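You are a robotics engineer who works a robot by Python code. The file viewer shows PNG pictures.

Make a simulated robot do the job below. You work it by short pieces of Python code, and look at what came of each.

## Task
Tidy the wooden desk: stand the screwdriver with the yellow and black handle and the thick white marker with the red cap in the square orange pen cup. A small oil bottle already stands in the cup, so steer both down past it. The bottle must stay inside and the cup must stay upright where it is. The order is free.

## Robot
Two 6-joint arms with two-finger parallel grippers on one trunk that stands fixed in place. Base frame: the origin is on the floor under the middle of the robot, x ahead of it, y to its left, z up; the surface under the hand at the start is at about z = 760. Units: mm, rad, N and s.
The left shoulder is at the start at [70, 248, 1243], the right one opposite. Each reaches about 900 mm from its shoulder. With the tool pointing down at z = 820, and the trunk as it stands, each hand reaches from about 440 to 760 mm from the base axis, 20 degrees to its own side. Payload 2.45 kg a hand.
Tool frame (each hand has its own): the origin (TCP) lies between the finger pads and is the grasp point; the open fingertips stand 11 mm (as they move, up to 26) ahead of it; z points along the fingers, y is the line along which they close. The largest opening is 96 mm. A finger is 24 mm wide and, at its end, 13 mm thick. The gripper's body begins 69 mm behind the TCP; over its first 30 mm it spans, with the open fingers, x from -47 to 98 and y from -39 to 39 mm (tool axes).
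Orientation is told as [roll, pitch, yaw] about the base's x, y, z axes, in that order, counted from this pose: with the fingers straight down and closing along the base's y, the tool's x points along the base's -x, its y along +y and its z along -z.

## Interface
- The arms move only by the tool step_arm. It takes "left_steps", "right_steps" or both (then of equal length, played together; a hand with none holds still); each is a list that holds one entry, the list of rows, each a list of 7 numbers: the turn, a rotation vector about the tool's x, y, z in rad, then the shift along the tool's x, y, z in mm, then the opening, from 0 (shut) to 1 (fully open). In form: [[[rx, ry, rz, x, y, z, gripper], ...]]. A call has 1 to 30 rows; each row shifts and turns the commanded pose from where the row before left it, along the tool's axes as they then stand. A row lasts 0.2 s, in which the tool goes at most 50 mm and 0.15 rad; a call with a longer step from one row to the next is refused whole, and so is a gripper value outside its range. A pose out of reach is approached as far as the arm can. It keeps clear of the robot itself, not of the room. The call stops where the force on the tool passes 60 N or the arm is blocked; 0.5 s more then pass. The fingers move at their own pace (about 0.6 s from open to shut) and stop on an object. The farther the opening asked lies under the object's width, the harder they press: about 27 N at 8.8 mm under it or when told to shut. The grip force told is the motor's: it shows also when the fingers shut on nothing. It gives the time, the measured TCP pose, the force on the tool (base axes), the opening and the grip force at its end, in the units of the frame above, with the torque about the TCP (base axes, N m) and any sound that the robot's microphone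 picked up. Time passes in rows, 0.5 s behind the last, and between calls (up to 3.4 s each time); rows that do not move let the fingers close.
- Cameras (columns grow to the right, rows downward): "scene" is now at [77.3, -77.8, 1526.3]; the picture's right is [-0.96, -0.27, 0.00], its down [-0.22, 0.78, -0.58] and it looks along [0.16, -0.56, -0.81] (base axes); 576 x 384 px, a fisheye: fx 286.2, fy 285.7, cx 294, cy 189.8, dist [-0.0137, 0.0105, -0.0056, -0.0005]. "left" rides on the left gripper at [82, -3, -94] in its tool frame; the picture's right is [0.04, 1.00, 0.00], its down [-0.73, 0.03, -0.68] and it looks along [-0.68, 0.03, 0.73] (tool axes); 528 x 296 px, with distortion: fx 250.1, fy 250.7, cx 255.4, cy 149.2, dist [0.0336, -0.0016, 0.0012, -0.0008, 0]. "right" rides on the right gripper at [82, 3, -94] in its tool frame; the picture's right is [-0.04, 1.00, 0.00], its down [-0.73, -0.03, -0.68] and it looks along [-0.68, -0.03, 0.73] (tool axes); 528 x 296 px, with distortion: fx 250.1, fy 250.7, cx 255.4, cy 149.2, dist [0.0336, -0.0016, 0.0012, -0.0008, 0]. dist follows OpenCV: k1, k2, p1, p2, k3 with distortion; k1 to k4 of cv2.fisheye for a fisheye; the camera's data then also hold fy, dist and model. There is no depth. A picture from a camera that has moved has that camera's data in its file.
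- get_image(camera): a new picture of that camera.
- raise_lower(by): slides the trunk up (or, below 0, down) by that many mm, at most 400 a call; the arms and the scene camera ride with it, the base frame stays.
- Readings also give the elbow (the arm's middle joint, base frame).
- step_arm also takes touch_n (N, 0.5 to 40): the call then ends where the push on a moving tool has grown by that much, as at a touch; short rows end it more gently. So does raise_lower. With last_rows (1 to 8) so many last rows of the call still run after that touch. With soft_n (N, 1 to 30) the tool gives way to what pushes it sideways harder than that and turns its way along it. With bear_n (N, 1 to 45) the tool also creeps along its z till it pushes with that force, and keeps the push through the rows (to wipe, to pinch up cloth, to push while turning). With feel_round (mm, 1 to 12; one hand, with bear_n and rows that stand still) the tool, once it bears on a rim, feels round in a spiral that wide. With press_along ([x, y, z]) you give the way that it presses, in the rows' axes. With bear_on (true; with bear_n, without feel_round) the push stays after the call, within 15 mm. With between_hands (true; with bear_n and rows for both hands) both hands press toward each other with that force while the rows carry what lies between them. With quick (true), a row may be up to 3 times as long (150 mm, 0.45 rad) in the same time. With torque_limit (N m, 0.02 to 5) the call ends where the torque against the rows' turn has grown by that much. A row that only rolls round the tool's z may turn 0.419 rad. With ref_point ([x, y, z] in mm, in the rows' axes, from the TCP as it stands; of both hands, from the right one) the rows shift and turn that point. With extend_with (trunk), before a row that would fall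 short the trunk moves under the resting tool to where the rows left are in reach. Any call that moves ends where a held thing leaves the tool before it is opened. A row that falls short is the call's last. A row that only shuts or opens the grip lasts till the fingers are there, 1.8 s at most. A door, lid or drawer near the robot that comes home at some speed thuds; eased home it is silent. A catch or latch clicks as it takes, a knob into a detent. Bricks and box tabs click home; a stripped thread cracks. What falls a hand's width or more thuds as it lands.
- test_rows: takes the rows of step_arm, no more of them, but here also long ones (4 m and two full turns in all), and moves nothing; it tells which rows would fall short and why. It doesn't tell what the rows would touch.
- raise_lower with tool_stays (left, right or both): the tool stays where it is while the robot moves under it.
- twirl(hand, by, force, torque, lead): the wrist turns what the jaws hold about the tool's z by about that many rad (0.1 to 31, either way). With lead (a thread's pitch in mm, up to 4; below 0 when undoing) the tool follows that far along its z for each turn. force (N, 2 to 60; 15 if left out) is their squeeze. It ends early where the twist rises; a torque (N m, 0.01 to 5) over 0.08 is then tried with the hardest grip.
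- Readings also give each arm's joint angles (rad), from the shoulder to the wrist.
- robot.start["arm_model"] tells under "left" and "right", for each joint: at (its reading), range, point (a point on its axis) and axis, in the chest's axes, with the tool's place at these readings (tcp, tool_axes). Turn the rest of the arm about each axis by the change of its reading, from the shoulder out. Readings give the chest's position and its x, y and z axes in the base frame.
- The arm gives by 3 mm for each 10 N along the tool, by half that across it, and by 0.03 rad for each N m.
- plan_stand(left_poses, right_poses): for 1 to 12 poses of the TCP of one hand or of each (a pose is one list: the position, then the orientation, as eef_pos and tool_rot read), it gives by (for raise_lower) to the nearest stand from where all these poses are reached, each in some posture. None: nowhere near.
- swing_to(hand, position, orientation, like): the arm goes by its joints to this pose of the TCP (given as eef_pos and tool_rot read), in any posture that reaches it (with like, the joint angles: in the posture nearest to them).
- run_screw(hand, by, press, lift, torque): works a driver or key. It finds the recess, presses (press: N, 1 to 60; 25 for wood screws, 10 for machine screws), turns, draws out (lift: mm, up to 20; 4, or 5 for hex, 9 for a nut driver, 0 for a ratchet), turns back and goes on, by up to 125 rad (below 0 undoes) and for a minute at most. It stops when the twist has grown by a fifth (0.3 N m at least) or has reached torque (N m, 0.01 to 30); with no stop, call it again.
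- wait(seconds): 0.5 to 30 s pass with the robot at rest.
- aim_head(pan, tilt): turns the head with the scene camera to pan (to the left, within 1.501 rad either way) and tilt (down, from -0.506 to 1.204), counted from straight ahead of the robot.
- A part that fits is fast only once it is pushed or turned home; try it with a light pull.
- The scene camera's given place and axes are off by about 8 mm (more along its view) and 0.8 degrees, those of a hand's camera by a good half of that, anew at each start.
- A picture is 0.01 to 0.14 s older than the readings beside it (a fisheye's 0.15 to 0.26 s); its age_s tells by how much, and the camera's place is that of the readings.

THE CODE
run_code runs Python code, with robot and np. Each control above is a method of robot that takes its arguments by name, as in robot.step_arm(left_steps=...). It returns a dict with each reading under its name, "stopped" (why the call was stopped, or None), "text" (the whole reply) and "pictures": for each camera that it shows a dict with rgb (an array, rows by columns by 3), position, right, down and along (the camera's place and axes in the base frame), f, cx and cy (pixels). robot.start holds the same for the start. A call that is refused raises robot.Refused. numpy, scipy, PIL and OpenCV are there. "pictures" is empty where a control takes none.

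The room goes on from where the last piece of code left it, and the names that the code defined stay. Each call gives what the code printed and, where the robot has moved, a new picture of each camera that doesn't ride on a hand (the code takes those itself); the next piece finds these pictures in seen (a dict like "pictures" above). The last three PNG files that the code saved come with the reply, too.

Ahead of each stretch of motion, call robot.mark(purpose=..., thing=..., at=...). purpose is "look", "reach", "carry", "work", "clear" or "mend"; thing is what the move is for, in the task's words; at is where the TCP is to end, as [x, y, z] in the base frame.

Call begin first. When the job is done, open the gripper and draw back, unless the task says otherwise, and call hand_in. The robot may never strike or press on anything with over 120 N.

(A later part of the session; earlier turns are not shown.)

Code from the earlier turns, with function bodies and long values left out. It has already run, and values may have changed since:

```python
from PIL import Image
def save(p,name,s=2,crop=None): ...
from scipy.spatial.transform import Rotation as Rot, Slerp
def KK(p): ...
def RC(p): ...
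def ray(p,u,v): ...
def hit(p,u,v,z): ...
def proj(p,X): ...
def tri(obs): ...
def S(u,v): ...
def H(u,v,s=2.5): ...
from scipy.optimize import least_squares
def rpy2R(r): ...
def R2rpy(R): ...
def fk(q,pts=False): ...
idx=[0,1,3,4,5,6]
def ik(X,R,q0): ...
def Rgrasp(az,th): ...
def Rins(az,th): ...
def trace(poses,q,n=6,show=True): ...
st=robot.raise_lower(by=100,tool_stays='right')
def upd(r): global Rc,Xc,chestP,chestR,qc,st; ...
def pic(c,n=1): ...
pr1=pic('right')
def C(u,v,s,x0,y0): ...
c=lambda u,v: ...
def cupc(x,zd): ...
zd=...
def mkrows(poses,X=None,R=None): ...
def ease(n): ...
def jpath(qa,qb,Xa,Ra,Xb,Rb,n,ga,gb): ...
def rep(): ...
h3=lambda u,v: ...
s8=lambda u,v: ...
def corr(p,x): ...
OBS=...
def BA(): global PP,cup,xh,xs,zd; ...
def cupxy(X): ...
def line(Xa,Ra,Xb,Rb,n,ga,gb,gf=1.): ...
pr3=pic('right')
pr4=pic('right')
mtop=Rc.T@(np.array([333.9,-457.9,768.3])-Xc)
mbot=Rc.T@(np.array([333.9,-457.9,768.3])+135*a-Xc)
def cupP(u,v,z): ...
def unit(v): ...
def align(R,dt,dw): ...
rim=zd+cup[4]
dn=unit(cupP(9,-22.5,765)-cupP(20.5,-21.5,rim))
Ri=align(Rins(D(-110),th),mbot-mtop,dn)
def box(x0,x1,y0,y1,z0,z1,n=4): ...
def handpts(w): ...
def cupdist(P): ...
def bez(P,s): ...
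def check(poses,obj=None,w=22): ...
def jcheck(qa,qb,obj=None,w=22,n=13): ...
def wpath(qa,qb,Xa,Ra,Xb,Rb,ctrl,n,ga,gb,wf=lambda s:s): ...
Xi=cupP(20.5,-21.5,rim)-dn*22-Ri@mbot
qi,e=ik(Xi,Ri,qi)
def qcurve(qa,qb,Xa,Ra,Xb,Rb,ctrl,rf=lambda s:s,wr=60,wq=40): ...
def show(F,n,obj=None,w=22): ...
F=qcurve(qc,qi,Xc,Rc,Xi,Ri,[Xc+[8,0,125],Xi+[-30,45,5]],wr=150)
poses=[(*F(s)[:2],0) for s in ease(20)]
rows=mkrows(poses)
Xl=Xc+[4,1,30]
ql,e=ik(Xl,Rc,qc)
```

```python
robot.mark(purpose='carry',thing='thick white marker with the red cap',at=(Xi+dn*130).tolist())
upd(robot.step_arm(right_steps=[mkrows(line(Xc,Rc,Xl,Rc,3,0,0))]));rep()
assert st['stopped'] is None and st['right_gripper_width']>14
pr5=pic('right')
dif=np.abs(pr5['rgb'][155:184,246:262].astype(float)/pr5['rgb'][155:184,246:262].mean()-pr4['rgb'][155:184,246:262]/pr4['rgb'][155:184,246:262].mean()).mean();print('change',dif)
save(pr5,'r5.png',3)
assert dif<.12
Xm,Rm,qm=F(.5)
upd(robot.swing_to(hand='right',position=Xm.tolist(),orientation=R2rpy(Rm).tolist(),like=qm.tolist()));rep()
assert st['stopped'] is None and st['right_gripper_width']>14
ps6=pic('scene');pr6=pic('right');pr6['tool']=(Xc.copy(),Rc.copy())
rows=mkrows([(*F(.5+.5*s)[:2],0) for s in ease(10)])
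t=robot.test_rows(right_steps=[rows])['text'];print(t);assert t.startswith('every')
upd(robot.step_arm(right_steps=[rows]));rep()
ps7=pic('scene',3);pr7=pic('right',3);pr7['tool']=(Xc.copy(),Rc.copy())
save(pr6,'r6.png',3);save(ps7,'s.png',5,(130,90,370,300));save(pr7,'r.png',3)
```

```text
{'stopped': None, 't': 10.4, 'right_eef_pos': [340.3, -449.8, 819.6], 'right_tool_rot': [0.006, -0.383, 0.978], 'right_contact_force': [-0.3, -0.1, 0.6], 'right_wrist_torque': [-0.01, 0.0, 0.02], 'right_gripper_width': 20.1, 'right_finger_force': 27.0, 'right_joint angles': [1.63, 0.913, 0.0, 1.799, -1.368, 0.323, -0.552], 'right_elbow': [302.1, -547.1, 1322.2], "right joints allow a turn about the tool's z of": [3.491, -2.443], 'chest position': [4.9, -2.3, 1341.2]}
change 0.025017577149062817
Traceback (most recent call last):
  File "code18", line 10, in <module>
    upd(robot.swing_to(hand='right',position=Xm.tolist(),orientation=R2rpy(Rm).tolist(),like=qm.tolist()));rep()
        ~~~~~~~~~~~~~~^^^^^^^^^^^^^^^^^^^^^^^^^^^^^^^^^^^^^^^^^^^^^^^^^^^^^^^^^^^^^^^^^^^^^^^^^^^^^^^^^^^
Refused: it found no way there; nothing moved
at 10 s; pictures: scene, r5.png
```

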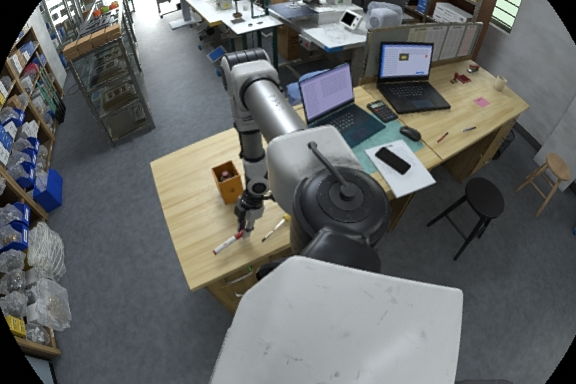

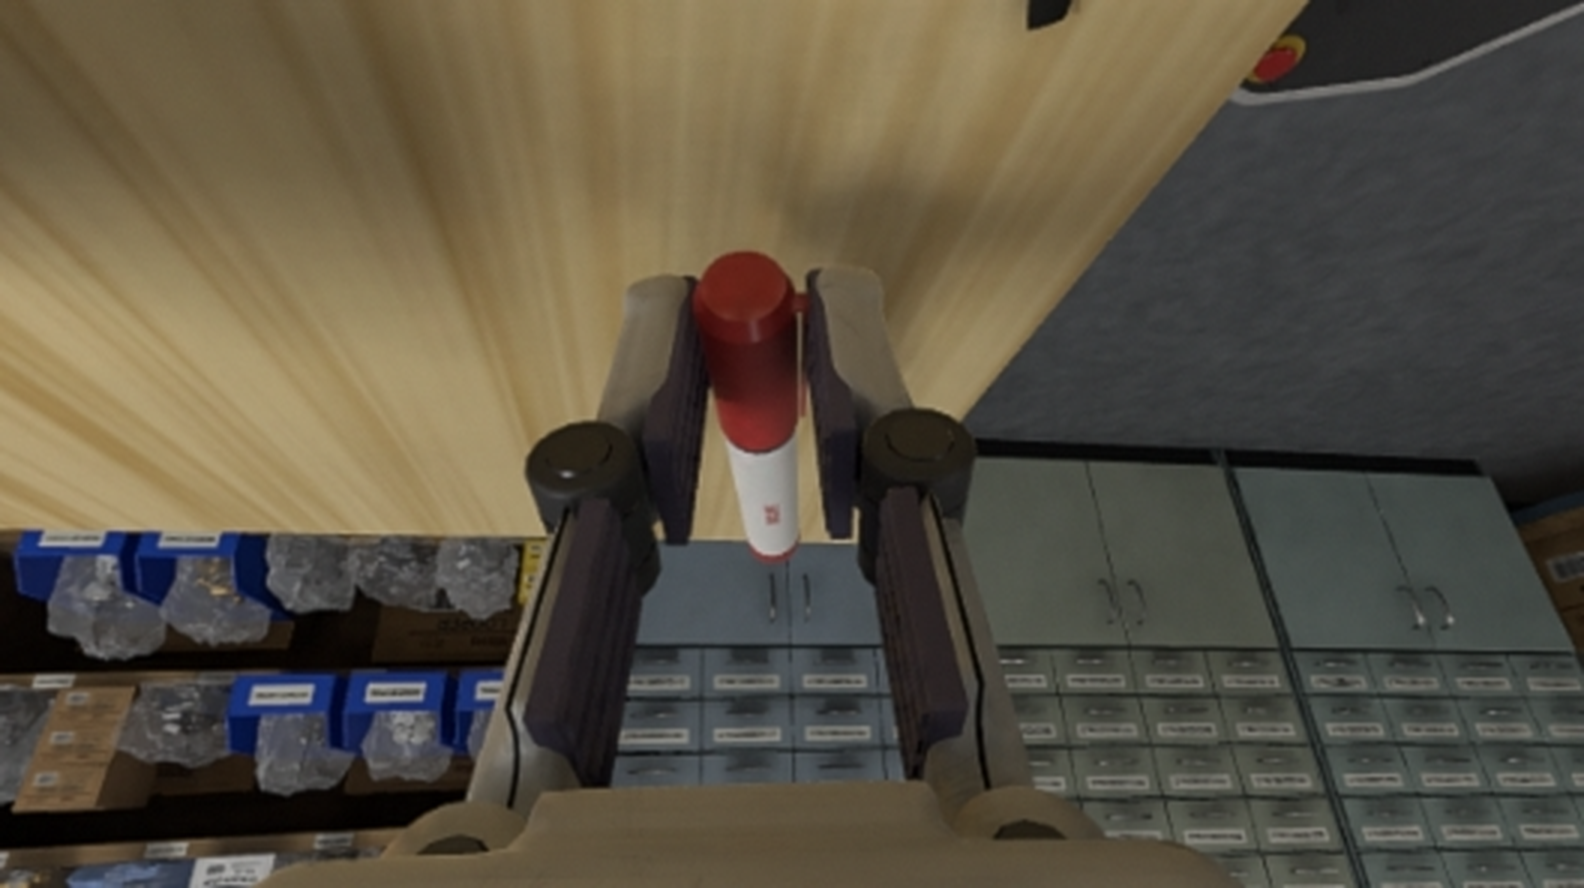

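```python
best=None
for dz in [40,50,60]:
  for dx,dy in [(10,0),(20,0),(20,10),(25,-5),(30,5)]:
    X2=Xc+[dx,dy,dz];q2,e=ik(X2,Rc,qc);print(dx,dy,dz,q2[idx].round(2),round(e,4))
```

```text
10 0 40 [ 1.8   1.02  1.87 -1.43  0.15 -0.55] 0.0
20 0 40 [ 1.8   0.99  1.85 -1.52  0.17 -0.44] 0.0
20 10 40 [ 1.79  0.96  1.88 -1.35  0.18 -0.58] 0.0
25 -5 40 [ 1.8   0.98  1.83 -1.65  0.17 -0.3 ] 0.0
30 5 40 [ 1.79  0.94  1.84 -1.51  0.18 -0.4 ] 0.0
10 0 50 [ 1.86  1.06  1.9  -1.4   0.1  -0.61] 0.0
20 0 50 [ 1.85  1.02  1.88 -1.54  0.12 -0.44] 0.0
20 10 50 [ 1.84  1.    1.9  -1.32  0.13 -0.64] 0.0
25 -5 50 [ 1.85  1.02  1.86 -1.72  0.12 -0.25] 0.0
30 5 50 [ 1.83  0.98  1.87 -1.53  0.14 -0.4 ] 0.0
10 0 60 [ 1.91  1.1   1.92 -1.23  0.04 -0.8 ] 0.0
20 0 60 [ 1.9   1.06  1.9  -1.58  0.06 -0.42] 0.0
20 10 60 [ 1.89  1.04  1.92 -1.22  0.08 -0.76] 0.0
25 -5 60 [ 1.9   1.06  1.88 -1.9   0.07 -0.09] 0.0
30 5 60 [ 1.88  1.01  1.89 -1.57  0.09 -0.39] 0.0
at 10 s; pictures: none, as the robot has not moved
```

```python
robot.mark(purpose='carry',thing='thick white marker with the red cap',at=(Xi+dn*130).tolist())
X2=Xc+[16,0,46]
rows=mkrows(line(Xc,Rc,X2,Rc,4,0,0));t=robot.test_rows(right_steps=[rows])['text'];assert t.startswith('every')
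upd(robot.step_arm(right_steps=[rows]));rep()
done=None
for s0 in [.7,.6,.5,.4]:
    Xm,Rm,qm=F(s0)
    try:
        jcheck(qc,qm,np.linspace(mtop,mbot,10),n=5)
        upd(robot.swing_to(hand='right',position=Xm.tolist(),orientation=R2rpy(Rm).tolist(),like=qm.tolist()));rep();done=s0;break
    except robot.Refused as e: print(s0,e)
ps6=pic('scene');pr6=pic('right');pr6['tool']=(Xc.copy(),Rc.copy())
save(ps6,'s.png',5,(130,90,370,300));save(pr6,'r.png',3)
```

```text
{'stopped': None, 't': 11.7, 'right_eef_pos': [357.6, -451.0, 864.4], 'right_tool_rot': [0.006, -0.382, 0.978], 'right_contact_force': [0.0, 0.2, -0.5], 'right_wrist_torque': [0.0, -0.02, -0.03], 'right_gripper_width': 20.1, 'right_finger_force': 26.9, 'right_joint angles': [1.836, 1.033, 0.0, 1.881, -1.454, 0.124, -0.536], 'right_elbow': [263.8, -571.6, 1360.9], "right joints allow a turn about the tool's z of": [3.665, -2.618], 'chest position': [4.8, -2.4, 1341.2]}
[ 355. -451.  866.] hand z 838 cup 87 obj z 846 cup 138 [ 423. -344.  846.]
[ 363. -458.  876.] hand z 847 cup 75 obj z 824 cup 127 [ 415. -352.  824.]
[ 378. -474.  902.] hand z 873 cup 68 obj z 820 cup 103 [ 412. -382.  820.]
[ 402. -492.  947.] hand z 917 cup 63 obj z 839 cup 84 [ 423. -426.  839.]
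[ 433. -502. 1009.] hand z 981 cup 97 obj z 885 cup 66 [ 449. -473.  885.]
0.7 it found no way there; nothing moved
[ 355. -451.  866.] hand z 838 cup 87 obj z 846 cup 138 [ 423. -344.  846.]
[ 362. -451.  877.] hand z 848 cup 79 obj z 831 cup 133 [ 417. -344.  831.]
[ 374. -462.  900.] hand z 871 cup 78 obj z 826 cup 116 [ 414. -365.  826.]
[ 392. -477.  937.] hand z 907 cup 74 obj z 838 cup 98 [ 421. -400.  838.]
[ 416. -491.  988.] hand z 960 cup 85 obj z 871 cup 85 [ 440. -444.  871.]
0.6 it found no way there; nothing moved
[ 355. -451.  866.] hand z 838 cup 87 obj z 846 cup 138 [ 423. -344.  846.]
[ 361. -448.  877.] hand z 847 cup 81 obj z 835 cup 137 [ 418. -340.  835.]
[ 369. -453.  896.] hand z 867 cup 85 obj z 830 cup 126 [ 415. -353.  830.]
[ 381. -466.  924.] hand z 894 cup 83 obj z 836 cup 109 [ 418. -379.  836.]
[ 400. -480.  962.] hand z 934 cup 80 obj z 855 cup 98 [ 430. -416.  855.]
0.5 it found no way there; nothing moved
[ 355. -451.  866.] hand z 838 cup 87 obj z 846 cup 138 [ 423. -344.  846.]
[ 358. -447.  874.] hand z 845 cup 83 obj z 837 cup 139 [ 418. -339.  837.]
[ 363. -450.  888.] hand z 859 cup 87 obj z 831 cup 133 [ 414. -346.  831.]
[ 372. -458.  907.] hand z 878 cup 84 obj z 831 cup 120 [ 415. -364.  831.]
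[ 384. -470.  932.] hand z 903 cup 82 obj z 839 cup 106 [ 421. -390.  839.]
0.4 it found no way there; nothing moved
at 12 s; pictures: scene, s.png, r.png
```

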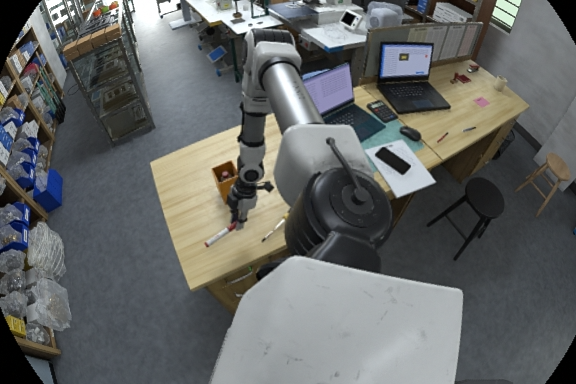

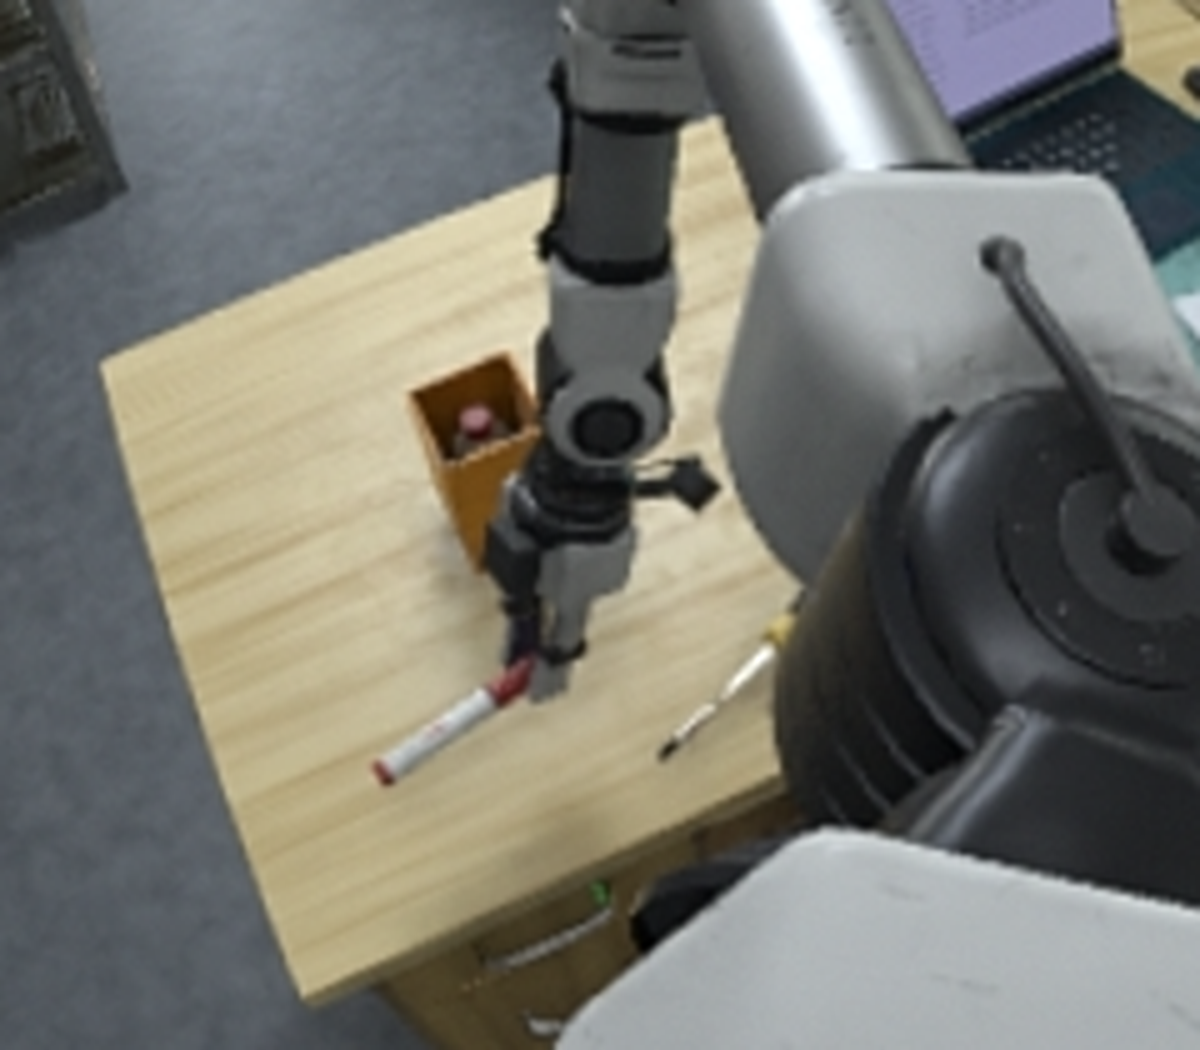

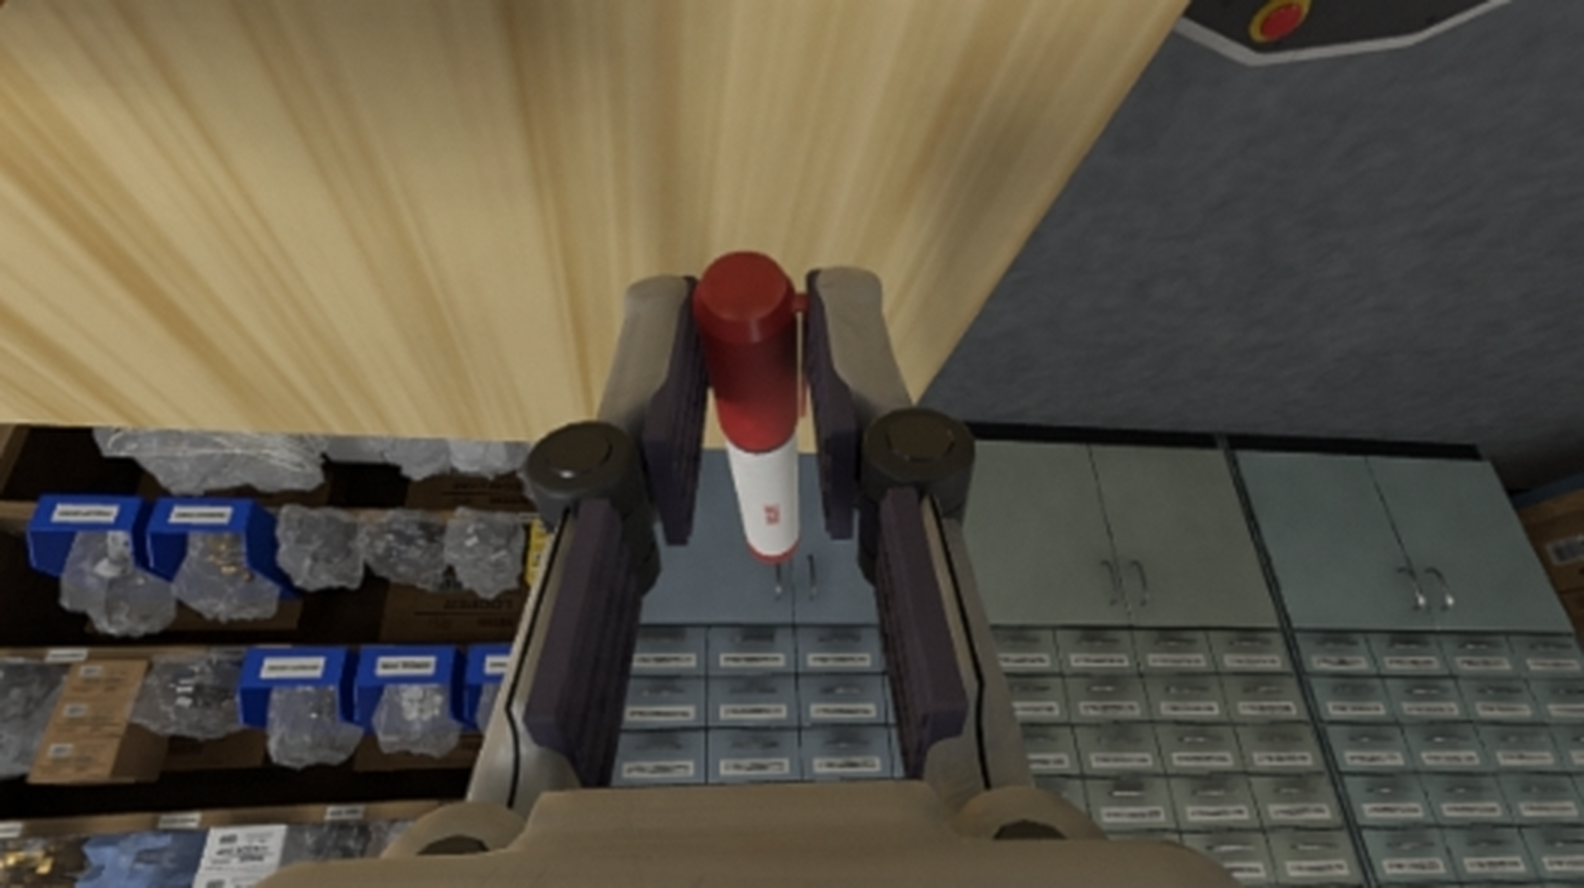

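```python
F=qcurve(qc,qi,Xc,Rc,Xi,Ri,[Xc+[25,-8,85],Xi+[-30,40,3]],wr=150,wq=80)
show(F,18,np.linspace(mtop,mbot,10))
from scipy.optimize import brentq
for q6a,q6b in [(0.04,-0.12),(0.03,-0.10),(-0.04,-0.19),(0.09,-0.03)]:
    sa=brentq(lambda s:F(s)[2][5]-q6a,0,1);sb=brentq(lambda s:F(s)[2][5]-q6b,0,1)
    n=16;tt=np.linspace(0,1,n+1)[1:];ss=np.r_[sa,sb,sb+(1-sb)*(.5*np.sin(tt*np.pi/2)+.5*tt)]
    poses=[(*F(s)[:2],0) for s in ss];rows=mkrows(poses);print(q6a,q6b,np.linalg.norm(np.array(rows)[:,:3],axis=1).round(2))
    for dy in [0,.005,-.005,.01,-.01,.02,-.02]:
        pp=[(X,R@Rot.from_rotvec([dy,0,0]).as_matrix(),g) for X,R,g in poses]
        print('  ',dy,robot.test_rows(right_steps=[mkrows(pp)])['text'][:150])
```

```text
[ 361. -452.  871.] [ 1.87  1.03  1.89 -1.46  0.05 -0.51] hand z 842 cup 83 obj z 845 cup 134
[ 365. -454.  880.] [ 1.91  1.01  1.9  -1.47 -0.03 -0.48] hand z 850 cup 80 obj z 847 cup 130
[ 370. -456.  891.] [ 1.95  0.98  1.91 -1.48 -0.13 -0.44] hand z 861 cup 81 obj z 850 cup 124
[ 376. -458.  904.] [ 2.    0.93  1.92 -1.49 -0.23 -0.39] hand z 875 cup 79 obj z 854 cup 118
[ 383. -462.  920.] [ 2.03  0.87  1.93 -1.49 -0.33 -0.33] hand z 891 cup 79 obj z 858 cup 110
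[ 391. -467.  936.] [ 2.06  0.8   1.93 -1.49 -0.43 -0.28] hand z 908 cup 82 obj z 862 cup 105
[ 399. -472.  953.] [ 2.07  0.72  1.93 -1.49 -0.52 -0.23] hand z 924 cup 78 obj z 867 cup 103
[ 408. -478.  969.] [ 2.08  0.63  1.93 -1.48 -0.61 -0.19] hand z 940 cup 81 obj z 872 cup 100
[ 417. -485.  984.] [ 2.07  0.55  1.91 -1.46 -0.7  -0.16] hand z 955 cup 85 obj z 877 cup 95
[ 427. -492.  997.] [ 2.06  0.48  1.89 -1.45 -0.79 -0.15] hand z 969 cup 90 obj z 883 cup 87
[ 436. -499. 1009.] [ 2.04  0.42  1.85 -1.44 -0.88 -0.15] hand z 981 cup 97 obj z 888 cup 76
[ 445. -507. 1018.] [ 2.    0.37  1.81 -1.43 -0.97 -0.15] hand z 991 cup 105 obj z 893 cup 60
[ 453. -515. 1026.] [ 1.97  0.33  1.75 -1.42 -1.05 -0.17] hand z 1000 cup 112 obj z 898 cup 44
[ 460. -522. 1031.] [ 1.93  0.3   1.7  -1.41 -1.13 -0.2 ] hand z 1006 cup 118 obj z 902 cup 27
[ 466. -529. 1034.] [ 1.89  0.28  1.64 -1.41 -1.21 -0.22] hand z 1011 cup 123 obj z 906 cup 18
[ 471. -534. 1036.] [ 1.85  0.27  1.59 -1.4  -1.27 -0.25] hand z 1015 cup 125 obj z 909 cup 19
[ 474. -538. 1037.] [ 1.82  0.26  1.55 -1.4  -1.32 -0.27] hand z 1015 cup 127 obj z 910 cup 21
[ 477. -541. 1036.] [ 1.79  0.25  1.51 -1.4  -1.36 -0.29] hand z 1011 cup 127 obj z 911 cup 22
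0.04 -0.12 [0.05 0.11 0.12 0.12 0.12 0.12 0.12 0.11 0.11 0.1  0.1  0.09 0.08 0.08 0.07 0.06 0.06 0.05]
   0 every row is in reach
   0.005 every row is in reach
   -0.005 every row is in reach
   0.01 right hand would fall short: row 2, 3, 4, 5, 6, 7, 8, 9, 10, 11, 12 (row 2: the arm can't take that pose from this posture; short by 17.0 mm and 0.105
   -0.01 every row is in reach
   0.02 right hand would fall short: row 2, 3, 4, 5, 6, 7, 17 (row 2: the arm can't take that pose from this posture; short by 17.0 mm and 0.105 rad; another 
   -0.02 right hand would fall short: row 1 (row 1: the arm can't take that pose from this posture; short by 3.0 mm and 0.017 rad; another posture of the arm r
0.03 -0.1 [0.06 0.09 0.12 0.12 0.12 0.12 0.12 0.12 0.11 0.1  0.1  0.09 0.09 0.08 0.07 0.07 0.06 0.05]
   0 every row is in reach
   0.005 every row is in reach
   -0.005 every row is in reach
   0.01 right hand would fall short: row 2, 3, 4, 5, 6, 7, 8, 9, 10, 11, 12, 13, 14 (row 2: the arm can't take that pose from this posture; short by 14.0 mm a
   -0.01 every row is in reach
   0.02 right hand would fall short: row 1, 2, 3, 4, 5, 6, 7, 8, 9, 10, 18 (row 1: the arm can't take that pose from this posture; short by 4.0 mm and 0.017 r
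   -0.02 right hand would fall short: row 1, 2 (row 1: the arm can't take that pose from this posture; short by 4.0 mm and 0.017 rad; another posture of the ar
-0.04 -0.19 [0.11 0.12 0.12 0.12 0.12 0.12 0.11 0.11 0.1  0.1  0.09 0.09 0.08 0.08 0.07 0.06 0.06 0.05]
   0 every row is in reach
   0.005 every row is in reach
   -0.005 every row is in reach
   0.01 right hand would fall short: row 1, 2, 3, 4, 5, 6, 7, 8, 9, 10, 11, 12, 13, 14, 15, 16, 17 (row 1: the arm can't take that pose from this posture; sho
   -0.01 every row is in reach
   0.02 right hand would fall short: row 1, 2, 3, 4, 5, 6, 7, 8, 9, 17 (row 1: the arm can't take that pose from this posture; short by 7.0 mm and 0.035 rad; 
   -0.02 right hand would fall short: row 1 (row 1: the arm can't take that pose from this posture; short by 7.0 mm and 0.052 rad; another posture of the arm r
0.09 -0.03 [0.02 0.08 0.12 0.12 0.13 0.13 0.12 0.12 0.11 0.11 0.1  0.1  0.09 0.08 0.07 0.07 0.06 0.05]
   0 every row is in reach
   0.005 every row is in reach
   -0.005 every row is in reach
   0.01 right hand would fall short: row 2, 3, 4, 5, 6, 7, 8, 9, 10, 11, 12, 13, 14 (row 2: the arm can't take that pose from this posture; short by 5.0 mm an
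   -0.01 every row is in reach
   0.02 right hand would fall short: row 2, 3, 4, 5, 6, 7, 8, 9, 18 (row 2: the arm can't take that pose from this posture; short by 5.0 mm and 0.035 rad; ano
   -0.02 right hand would fall short: row 2, 3, 4, 5, 6, 7, 8, 9, 10, 11 (row 2: the arm can't take that pose from this posture; short by 6.0 mm and 0.035 rad;
at 12 s; pictures: scene
```

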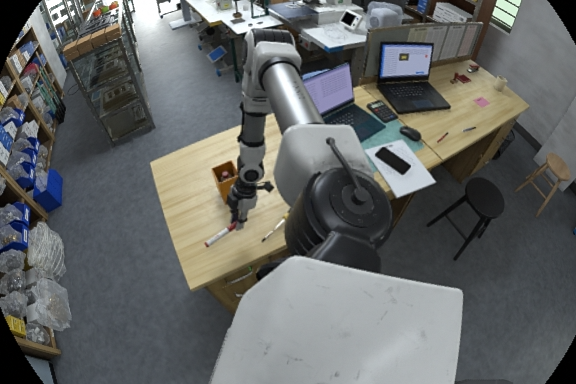

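```python
robot.mark(purpose='carry',thing='thick white marker with the red cap',at=(Xi+dn*130).tolist())
sa=brentq(lambda s:F(s)[2][5]-.04,0,1);sb=brentq(lambda s:F(s)[2][5]+.12,0,1)
sm=.5
ss=np.r_[sa,sb+(sm-sb)*np.array([0,.22,.44,.66,.86,1])]
rows=mkrows([(F(s)[0],F(s)[1]@Rot.from_rotvec([-.004,0,0]).as_matrix(),0) for s in ss]);print(np.linalg.norm(np.array(rows)[:,:3],axis=1))
t=robot.test_rows(right_steps=[rows])['text'];print(t);assert t.startswith('every')
upd(robot.step_arm(right_steps=[rows]));rep()
ps6=pic('scene');pr6=pic('right');pr6['tool']=(Xc.copy(),Rc.copy());save(pr6,'r6.png',3)
assert st['stopped'] is None and st['right_gripper_width']>14 and qc[5]<-.3 and abs(qc[4]+1.45)<.4
rows=mkrows([(*F(sm+(1-sm)*s)[:2],0) for s in ease(10)])
t=robot.test_rows(right_steps=[rows])['text'];print(t);assert t.startswith('every')
upd(robot.step_arm(right_steps=[rows]));rep()
ps7=pic('scene',3);pr7=pic('right',3);pr7['tool']=(Xc.copy(),Rc.copy())
save(ps7,'s.png',5,(130,90,370,300));save(pr7,'r.png',3)
```

```text
[0.055 0.114 0.144 0.149 0.152 0.139 0.097]
every row is in reach
Traceback (most recent call last):
  File "code22", line 8, in <module>
    upd(robot.step_arm(right_steps=[rows]));rep()
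        ~~~~~~~~~~~~~~^^^^^^^^^^^^^^^^^^^^
Refused: row 5 steps farther than a row can; nothing moved
at 12 s; pictures: scene
```

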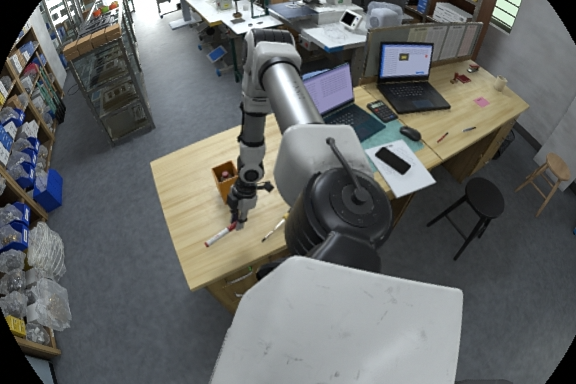

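```python
ss=np.r_[sa,sb+(sm-sb)*np.array([0,.18,.36,.55,.73,.89,1])]
rows=mkrows([(F(s)[0],F(s)[1]@Rot.from_rotvec([-.004,0,0]).as_matrix(),0) for s in ss]);print(np.linalg.norm(np.array(rows)[:,:3],axis=1))
t=robot.test_rows(right_steps=[rows])['text'];print(t);assert t.startswith('every')
upd(robot.step_arm(right_steps=[rows]));rep()
ps6=pic('scene');pr6=pic('right');pr6['tool']=(Xc.copy(),Rc.copy());save(pr6,'r6.png',3)
assert st['stopped'] is None and st['right_gripper_width']>14 and qc[5]<-.3 and abs(qc[4]+1.45)<.4
rows=mkrows([(*F(sm+(1-sm)*s)[:2],0) for s in ease(10)])
t=robot.test_rows(right_steps=[rows])['text'];print(t);assert t.startswith('every')
upd(robot.step_arm(right_steps=[rows]));rep()
ps7=pic('scene',3);pr7=pic('right',3);pr7['tool']=(Xc.copy(),Rc.copy())
save(ps7,'s.png',5,(130,90,370,300));save(pr7,'r.png',3)
```

```text
[0.055 0.114 0.118 0.121 0.13  0.125 0.111 0.076]
every row is in reach
{'stopped': 'stopped in row 8 (right hand): the held thing left the tool; the commanded pose is now the measured one', 't': 14.4, 'right_eef_pos': [416.4, -483.8, 986.5], 'right_tool_rot': [0.0, 0.434, 1.088], 'right_contact_force': [0.7, -0.1, -0.1], 'right_wrist_torque': [0.0, -0.01, -0.02], 'right_gripper_width': 0.1, 'right_finger_force': 21.2, 'right_joint angles': [2.093, 0.565, 0.0, 1.934, -1.484, -0.707, -0.141], 'right_elbow': [362.3, -450.1, 1474.5], "right joints allow a turn about the tool's z of": [3.142, -2.793], 'chest position': [5.7, -1.1, 1342.8]}
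Traceback (most recent call last):
  File "code23", line 7, in <module>
    assert st['stopped'] is None and st['right_gripper_width']>14 and qc[5]<-.3 and abs(qc[4]+1.45)<.4
           ^^^^^^^^^^^^^^^^^^^^^^^^^^^^^^^^^^^^^^^^^^^^^^^^^^^^^^^^^^^^^^^^^^^^^^^^^^^^^^^^^^^^^^^^^^^
AssertionError
at 15 s; pictures: scene, r6.png
```

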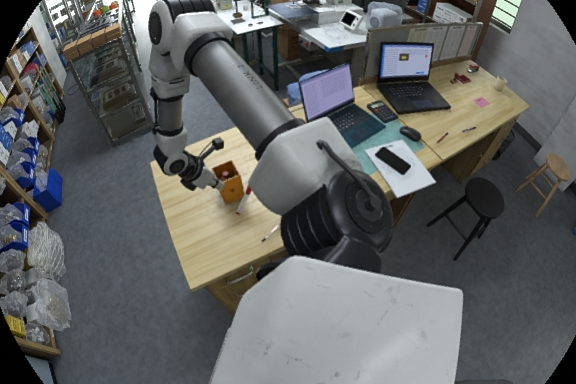

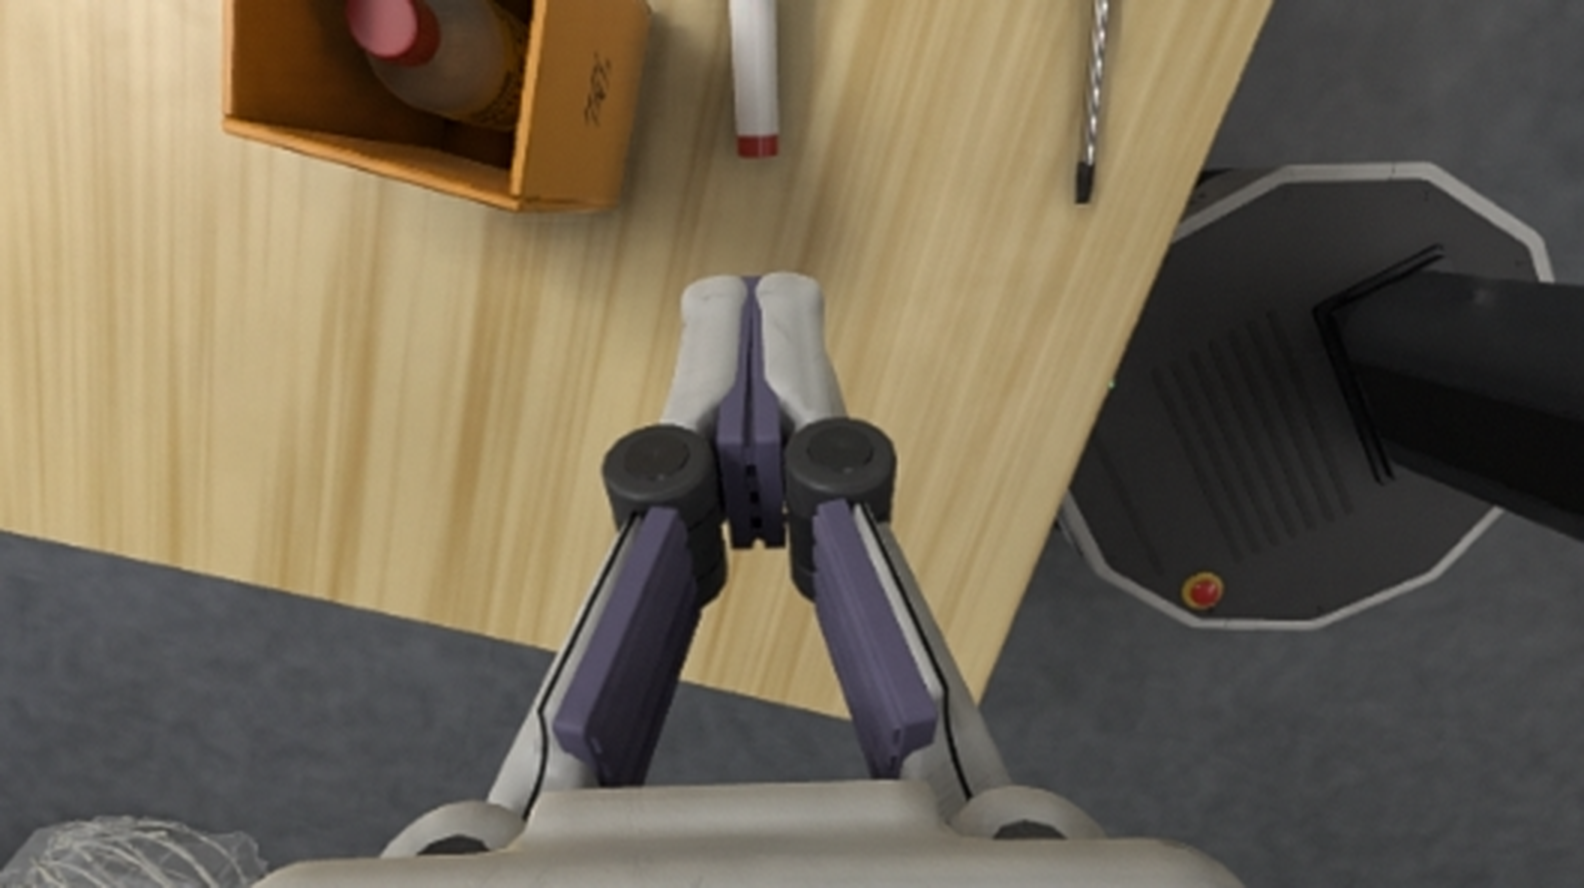

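```python
print(st['text'])
ps7=pic('scene',2);pr7=pic('right',2);pr7['tool']=(Xc.copy(),Rc.copy())
save(ps7,'s.png',8,(180,140,320,280));save(pr7,'r.png',3)
```

```text
t: 14.4
left_eef_pos: [680.3, 247.9, 1140.8]
left_tool_rot: [0.004, 0.0, 0.001]
left_contact_force: [0.2, 1.1, -0.1]
left_wrist_torque: [0.02, 0.01, -0.02]
left_gripper_width: 96.1
left_finger_force: 0.1
left_joint angles: [2.119, 0.0, 0.0, 1.19, 0.0, -0.927, 0.0]
left_elbow: [406.6, 249.4, 1509.9]
right_eef_pos: [416.4, -483.8, 986.5]
right_tool_rot: [0.0, 0.434, 1.088]
right_contact_force: [0.7, -0.1, -0.1]
right_wrist_torque: [0.0, -0.01, -0.02]
right_gripper_width: 0.1
right_finger_force: 21.2
right_joint angles: [2.093, 0.565, 0.0, 1.934, -1.484, -0.707, -0.141]
right_elbow: [362.3, -450.1, 1474.5]
right joints allow a turn about the tool's z of: [3.142, -2.793]
trunk travel left (down, up): [-826.0, 14.0]
chest position: [5.7, -1.1, 1342.8]
chest axes: [[1.0, 0.0001, -0.0045], [-0.0001, 1.0, 0.0009], [0.0045, -0.0009, 1.0]]
head pan, tilt: [-1.295, 0.948]
stopped in row 8 (right hand): the held thing left the tool; the commanded pose is now the measured one
at 15 s; pictures: s.png, r.png
```

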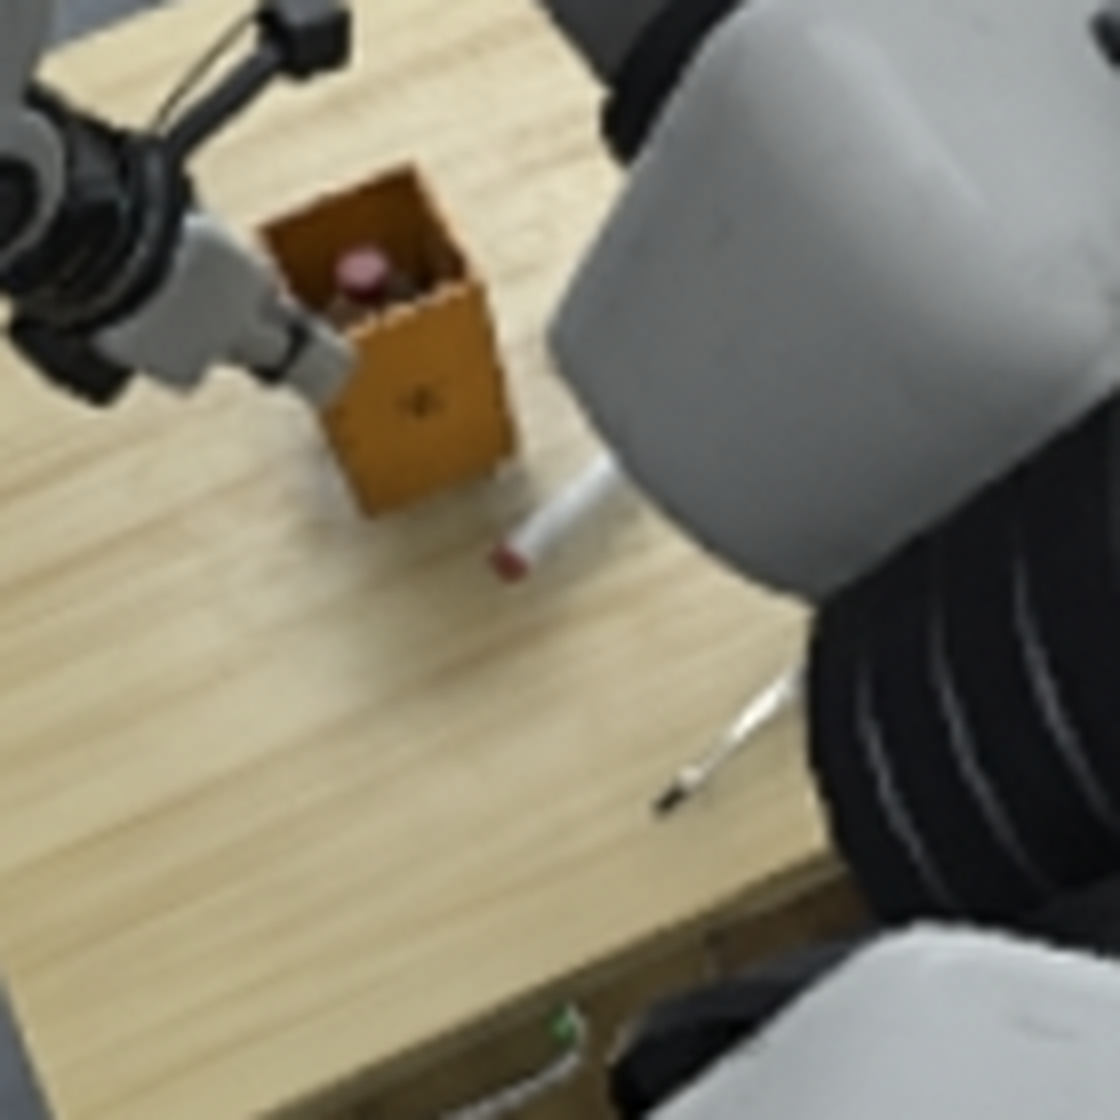

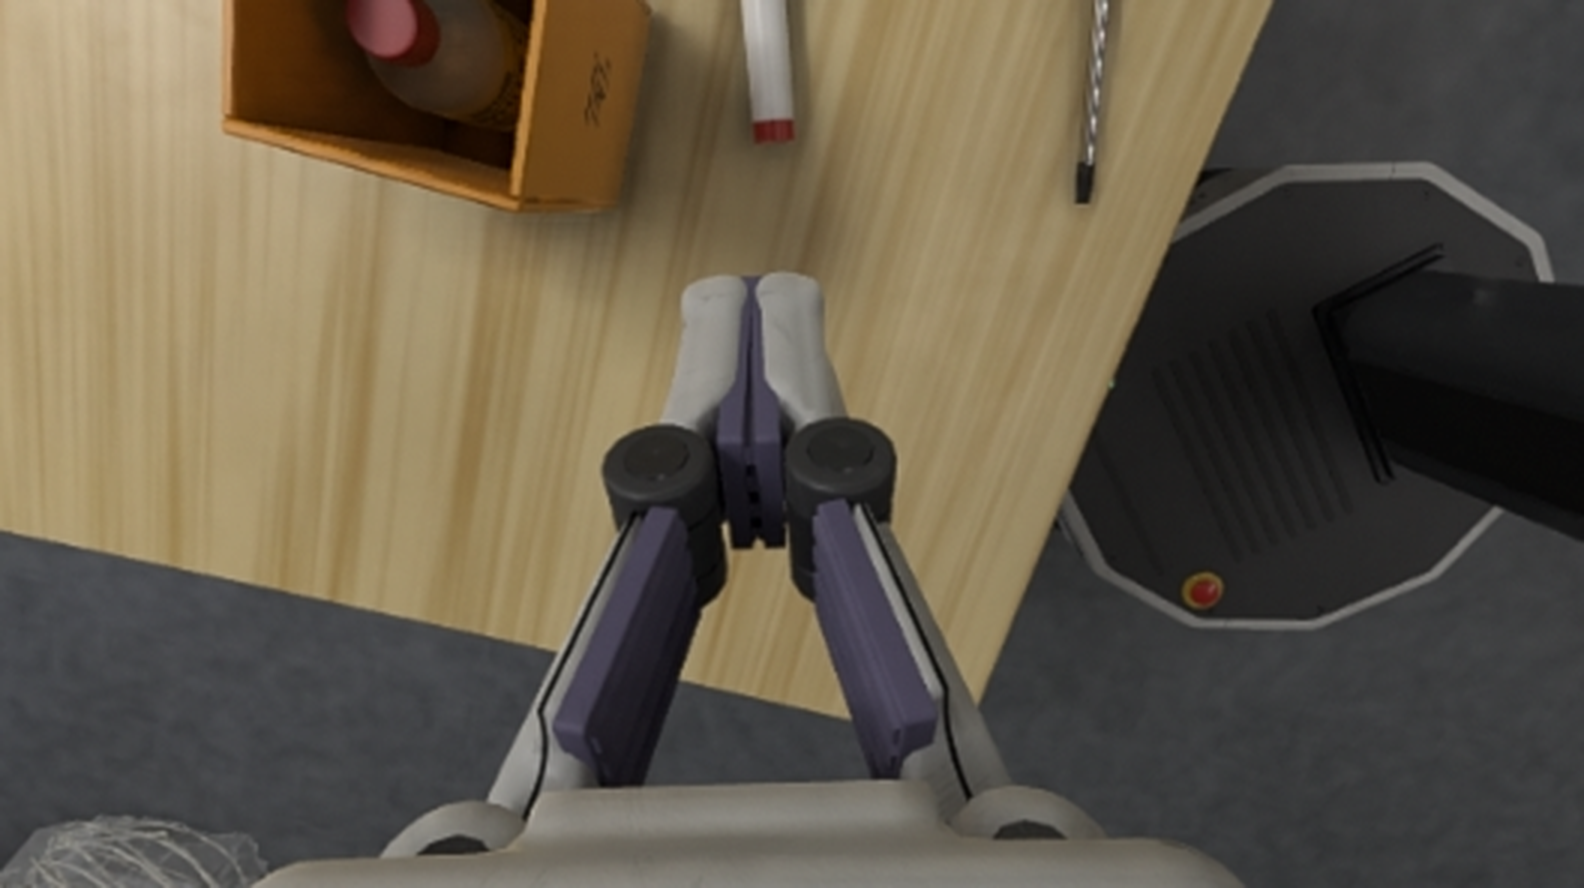

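```python
OBS+=[(pr7,(1,1,1),h3(222,131)),(pr7,(1,-1,1),h3(520,213)),(pr7,(1,-1,0),h3(613,209)),(pr7,(-1,-1,0),h3(651,10)),(pr7,'bt',h3(382,19)),(pr7,'tip',h3(1082,203)),(ps7,(-1,-1,0),s8(521,455)),(pr3,'tip',h3(1049,190)),(pr3,'dc',h3(858,606)),(pr3,'mc',h3(735,286))]
ZD=(759.6,1.0)
BA();rim=zd+cup[4]
print('bottle in cup',cupxy(PP['bt']))
p=corr(pr7,xh);zm=zd+8.7
tail=hit(p,*h3(774,141),zm);t2=hit(p,*h3(763.5,2),zm);print(tail,t2,np.degrees(np.arctan2(*(t2-tail)[[1,0]])),cupxy(tail),cupxy(t2))
p=corr(ps7,xs);ta=hit(p,*s8(505,566),zm);tb=hit(p,*s8(612,468),zm);print(ta,tb,np.degrees(np.arctan2(*(tb-ta)[[1,0]])))
from PIL import ImageDraw
def overlay(p,x,name,s,crop,polys):
    q=corr(p,x);im=Image.fromarray((255*(p['rgb']/255.)**.7).astype(np.uint8)).crop(crop);im=im.resize((im.width*s,im.height*s),Image.LANCZOS);d=ImageDraw.Draw(im)
    for P,col in polys:
        uv=(proj(q,P)-crop[:2]+.5)*s-.5;d.line([tuple(v) for v in uv],fill=col,width=1)
    im.save(name)
def circ(c,r): t=np.linspace(0,2*np.pi,40);return np.array(c)+np.c_[r*np.cos(t),r*np.sin(t),0*t]
def sq(h,z): return np.array([cupP(u*h,v*h,z) for u,v in[(1,1),(1,-1),(-1,-1),(-1,1),(1,1)]])
bt=PP['bt']
def model(): return [(sq(cup[3]/2,rim),'cyan'),(sq(34.5,rim),'cyan'),(circ(bt,10),'lime'),(circ([bt[0],bt[1],835],20),'lime'),(circ([bt[0],bt[1],800],20),'lime')]
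overlay(pr7,xh,'o1.png',8,(60,0,230,90),model());overlay(pr1,xh,'o2.png',7,(25,25,185,165),model())
```

```text
hand [ 0.038 -0.182  0.732] [3.337 3.021 0.728] scene [-0.026  0.539  0.157] [-3.787 -1.428  9.192]
cup [ 458.789 -600.432    0.786   77.715  129.287] [0.63  0.766 0.006 0.578 0.883] zd 760.0084082538069 0.6609454789431166 [11.724 10.332]
{'dc': array([ 450.979, -214.569,  759.803]), 'df': array([ 881.505, -648.271,  760.003]), 'me': array([ 408.803, -348.541,  769.464]), 'mc': array([ 333.222, -458.257,  768.038]), 'tip': array([ 284.533, -444.869,  766.271]), 'bt': array([ 468.042, -609.998,  863.738])}
rms 0.6740340774626302 max 2.090340006998073 46
bottle in cup [-0.226 13.307]
[ 384.522 -533.047  768.708] [ 362.731 -578.374  768.708] -115.67565751231793 [  -4.823 -100.165] [-52.289 -83.543]
[ 386.782 -537.254  768.708] [ 358.512 -599.363  768.708] -114.4733981920292
at 15 s; pictures: o1.png, o2.png
```

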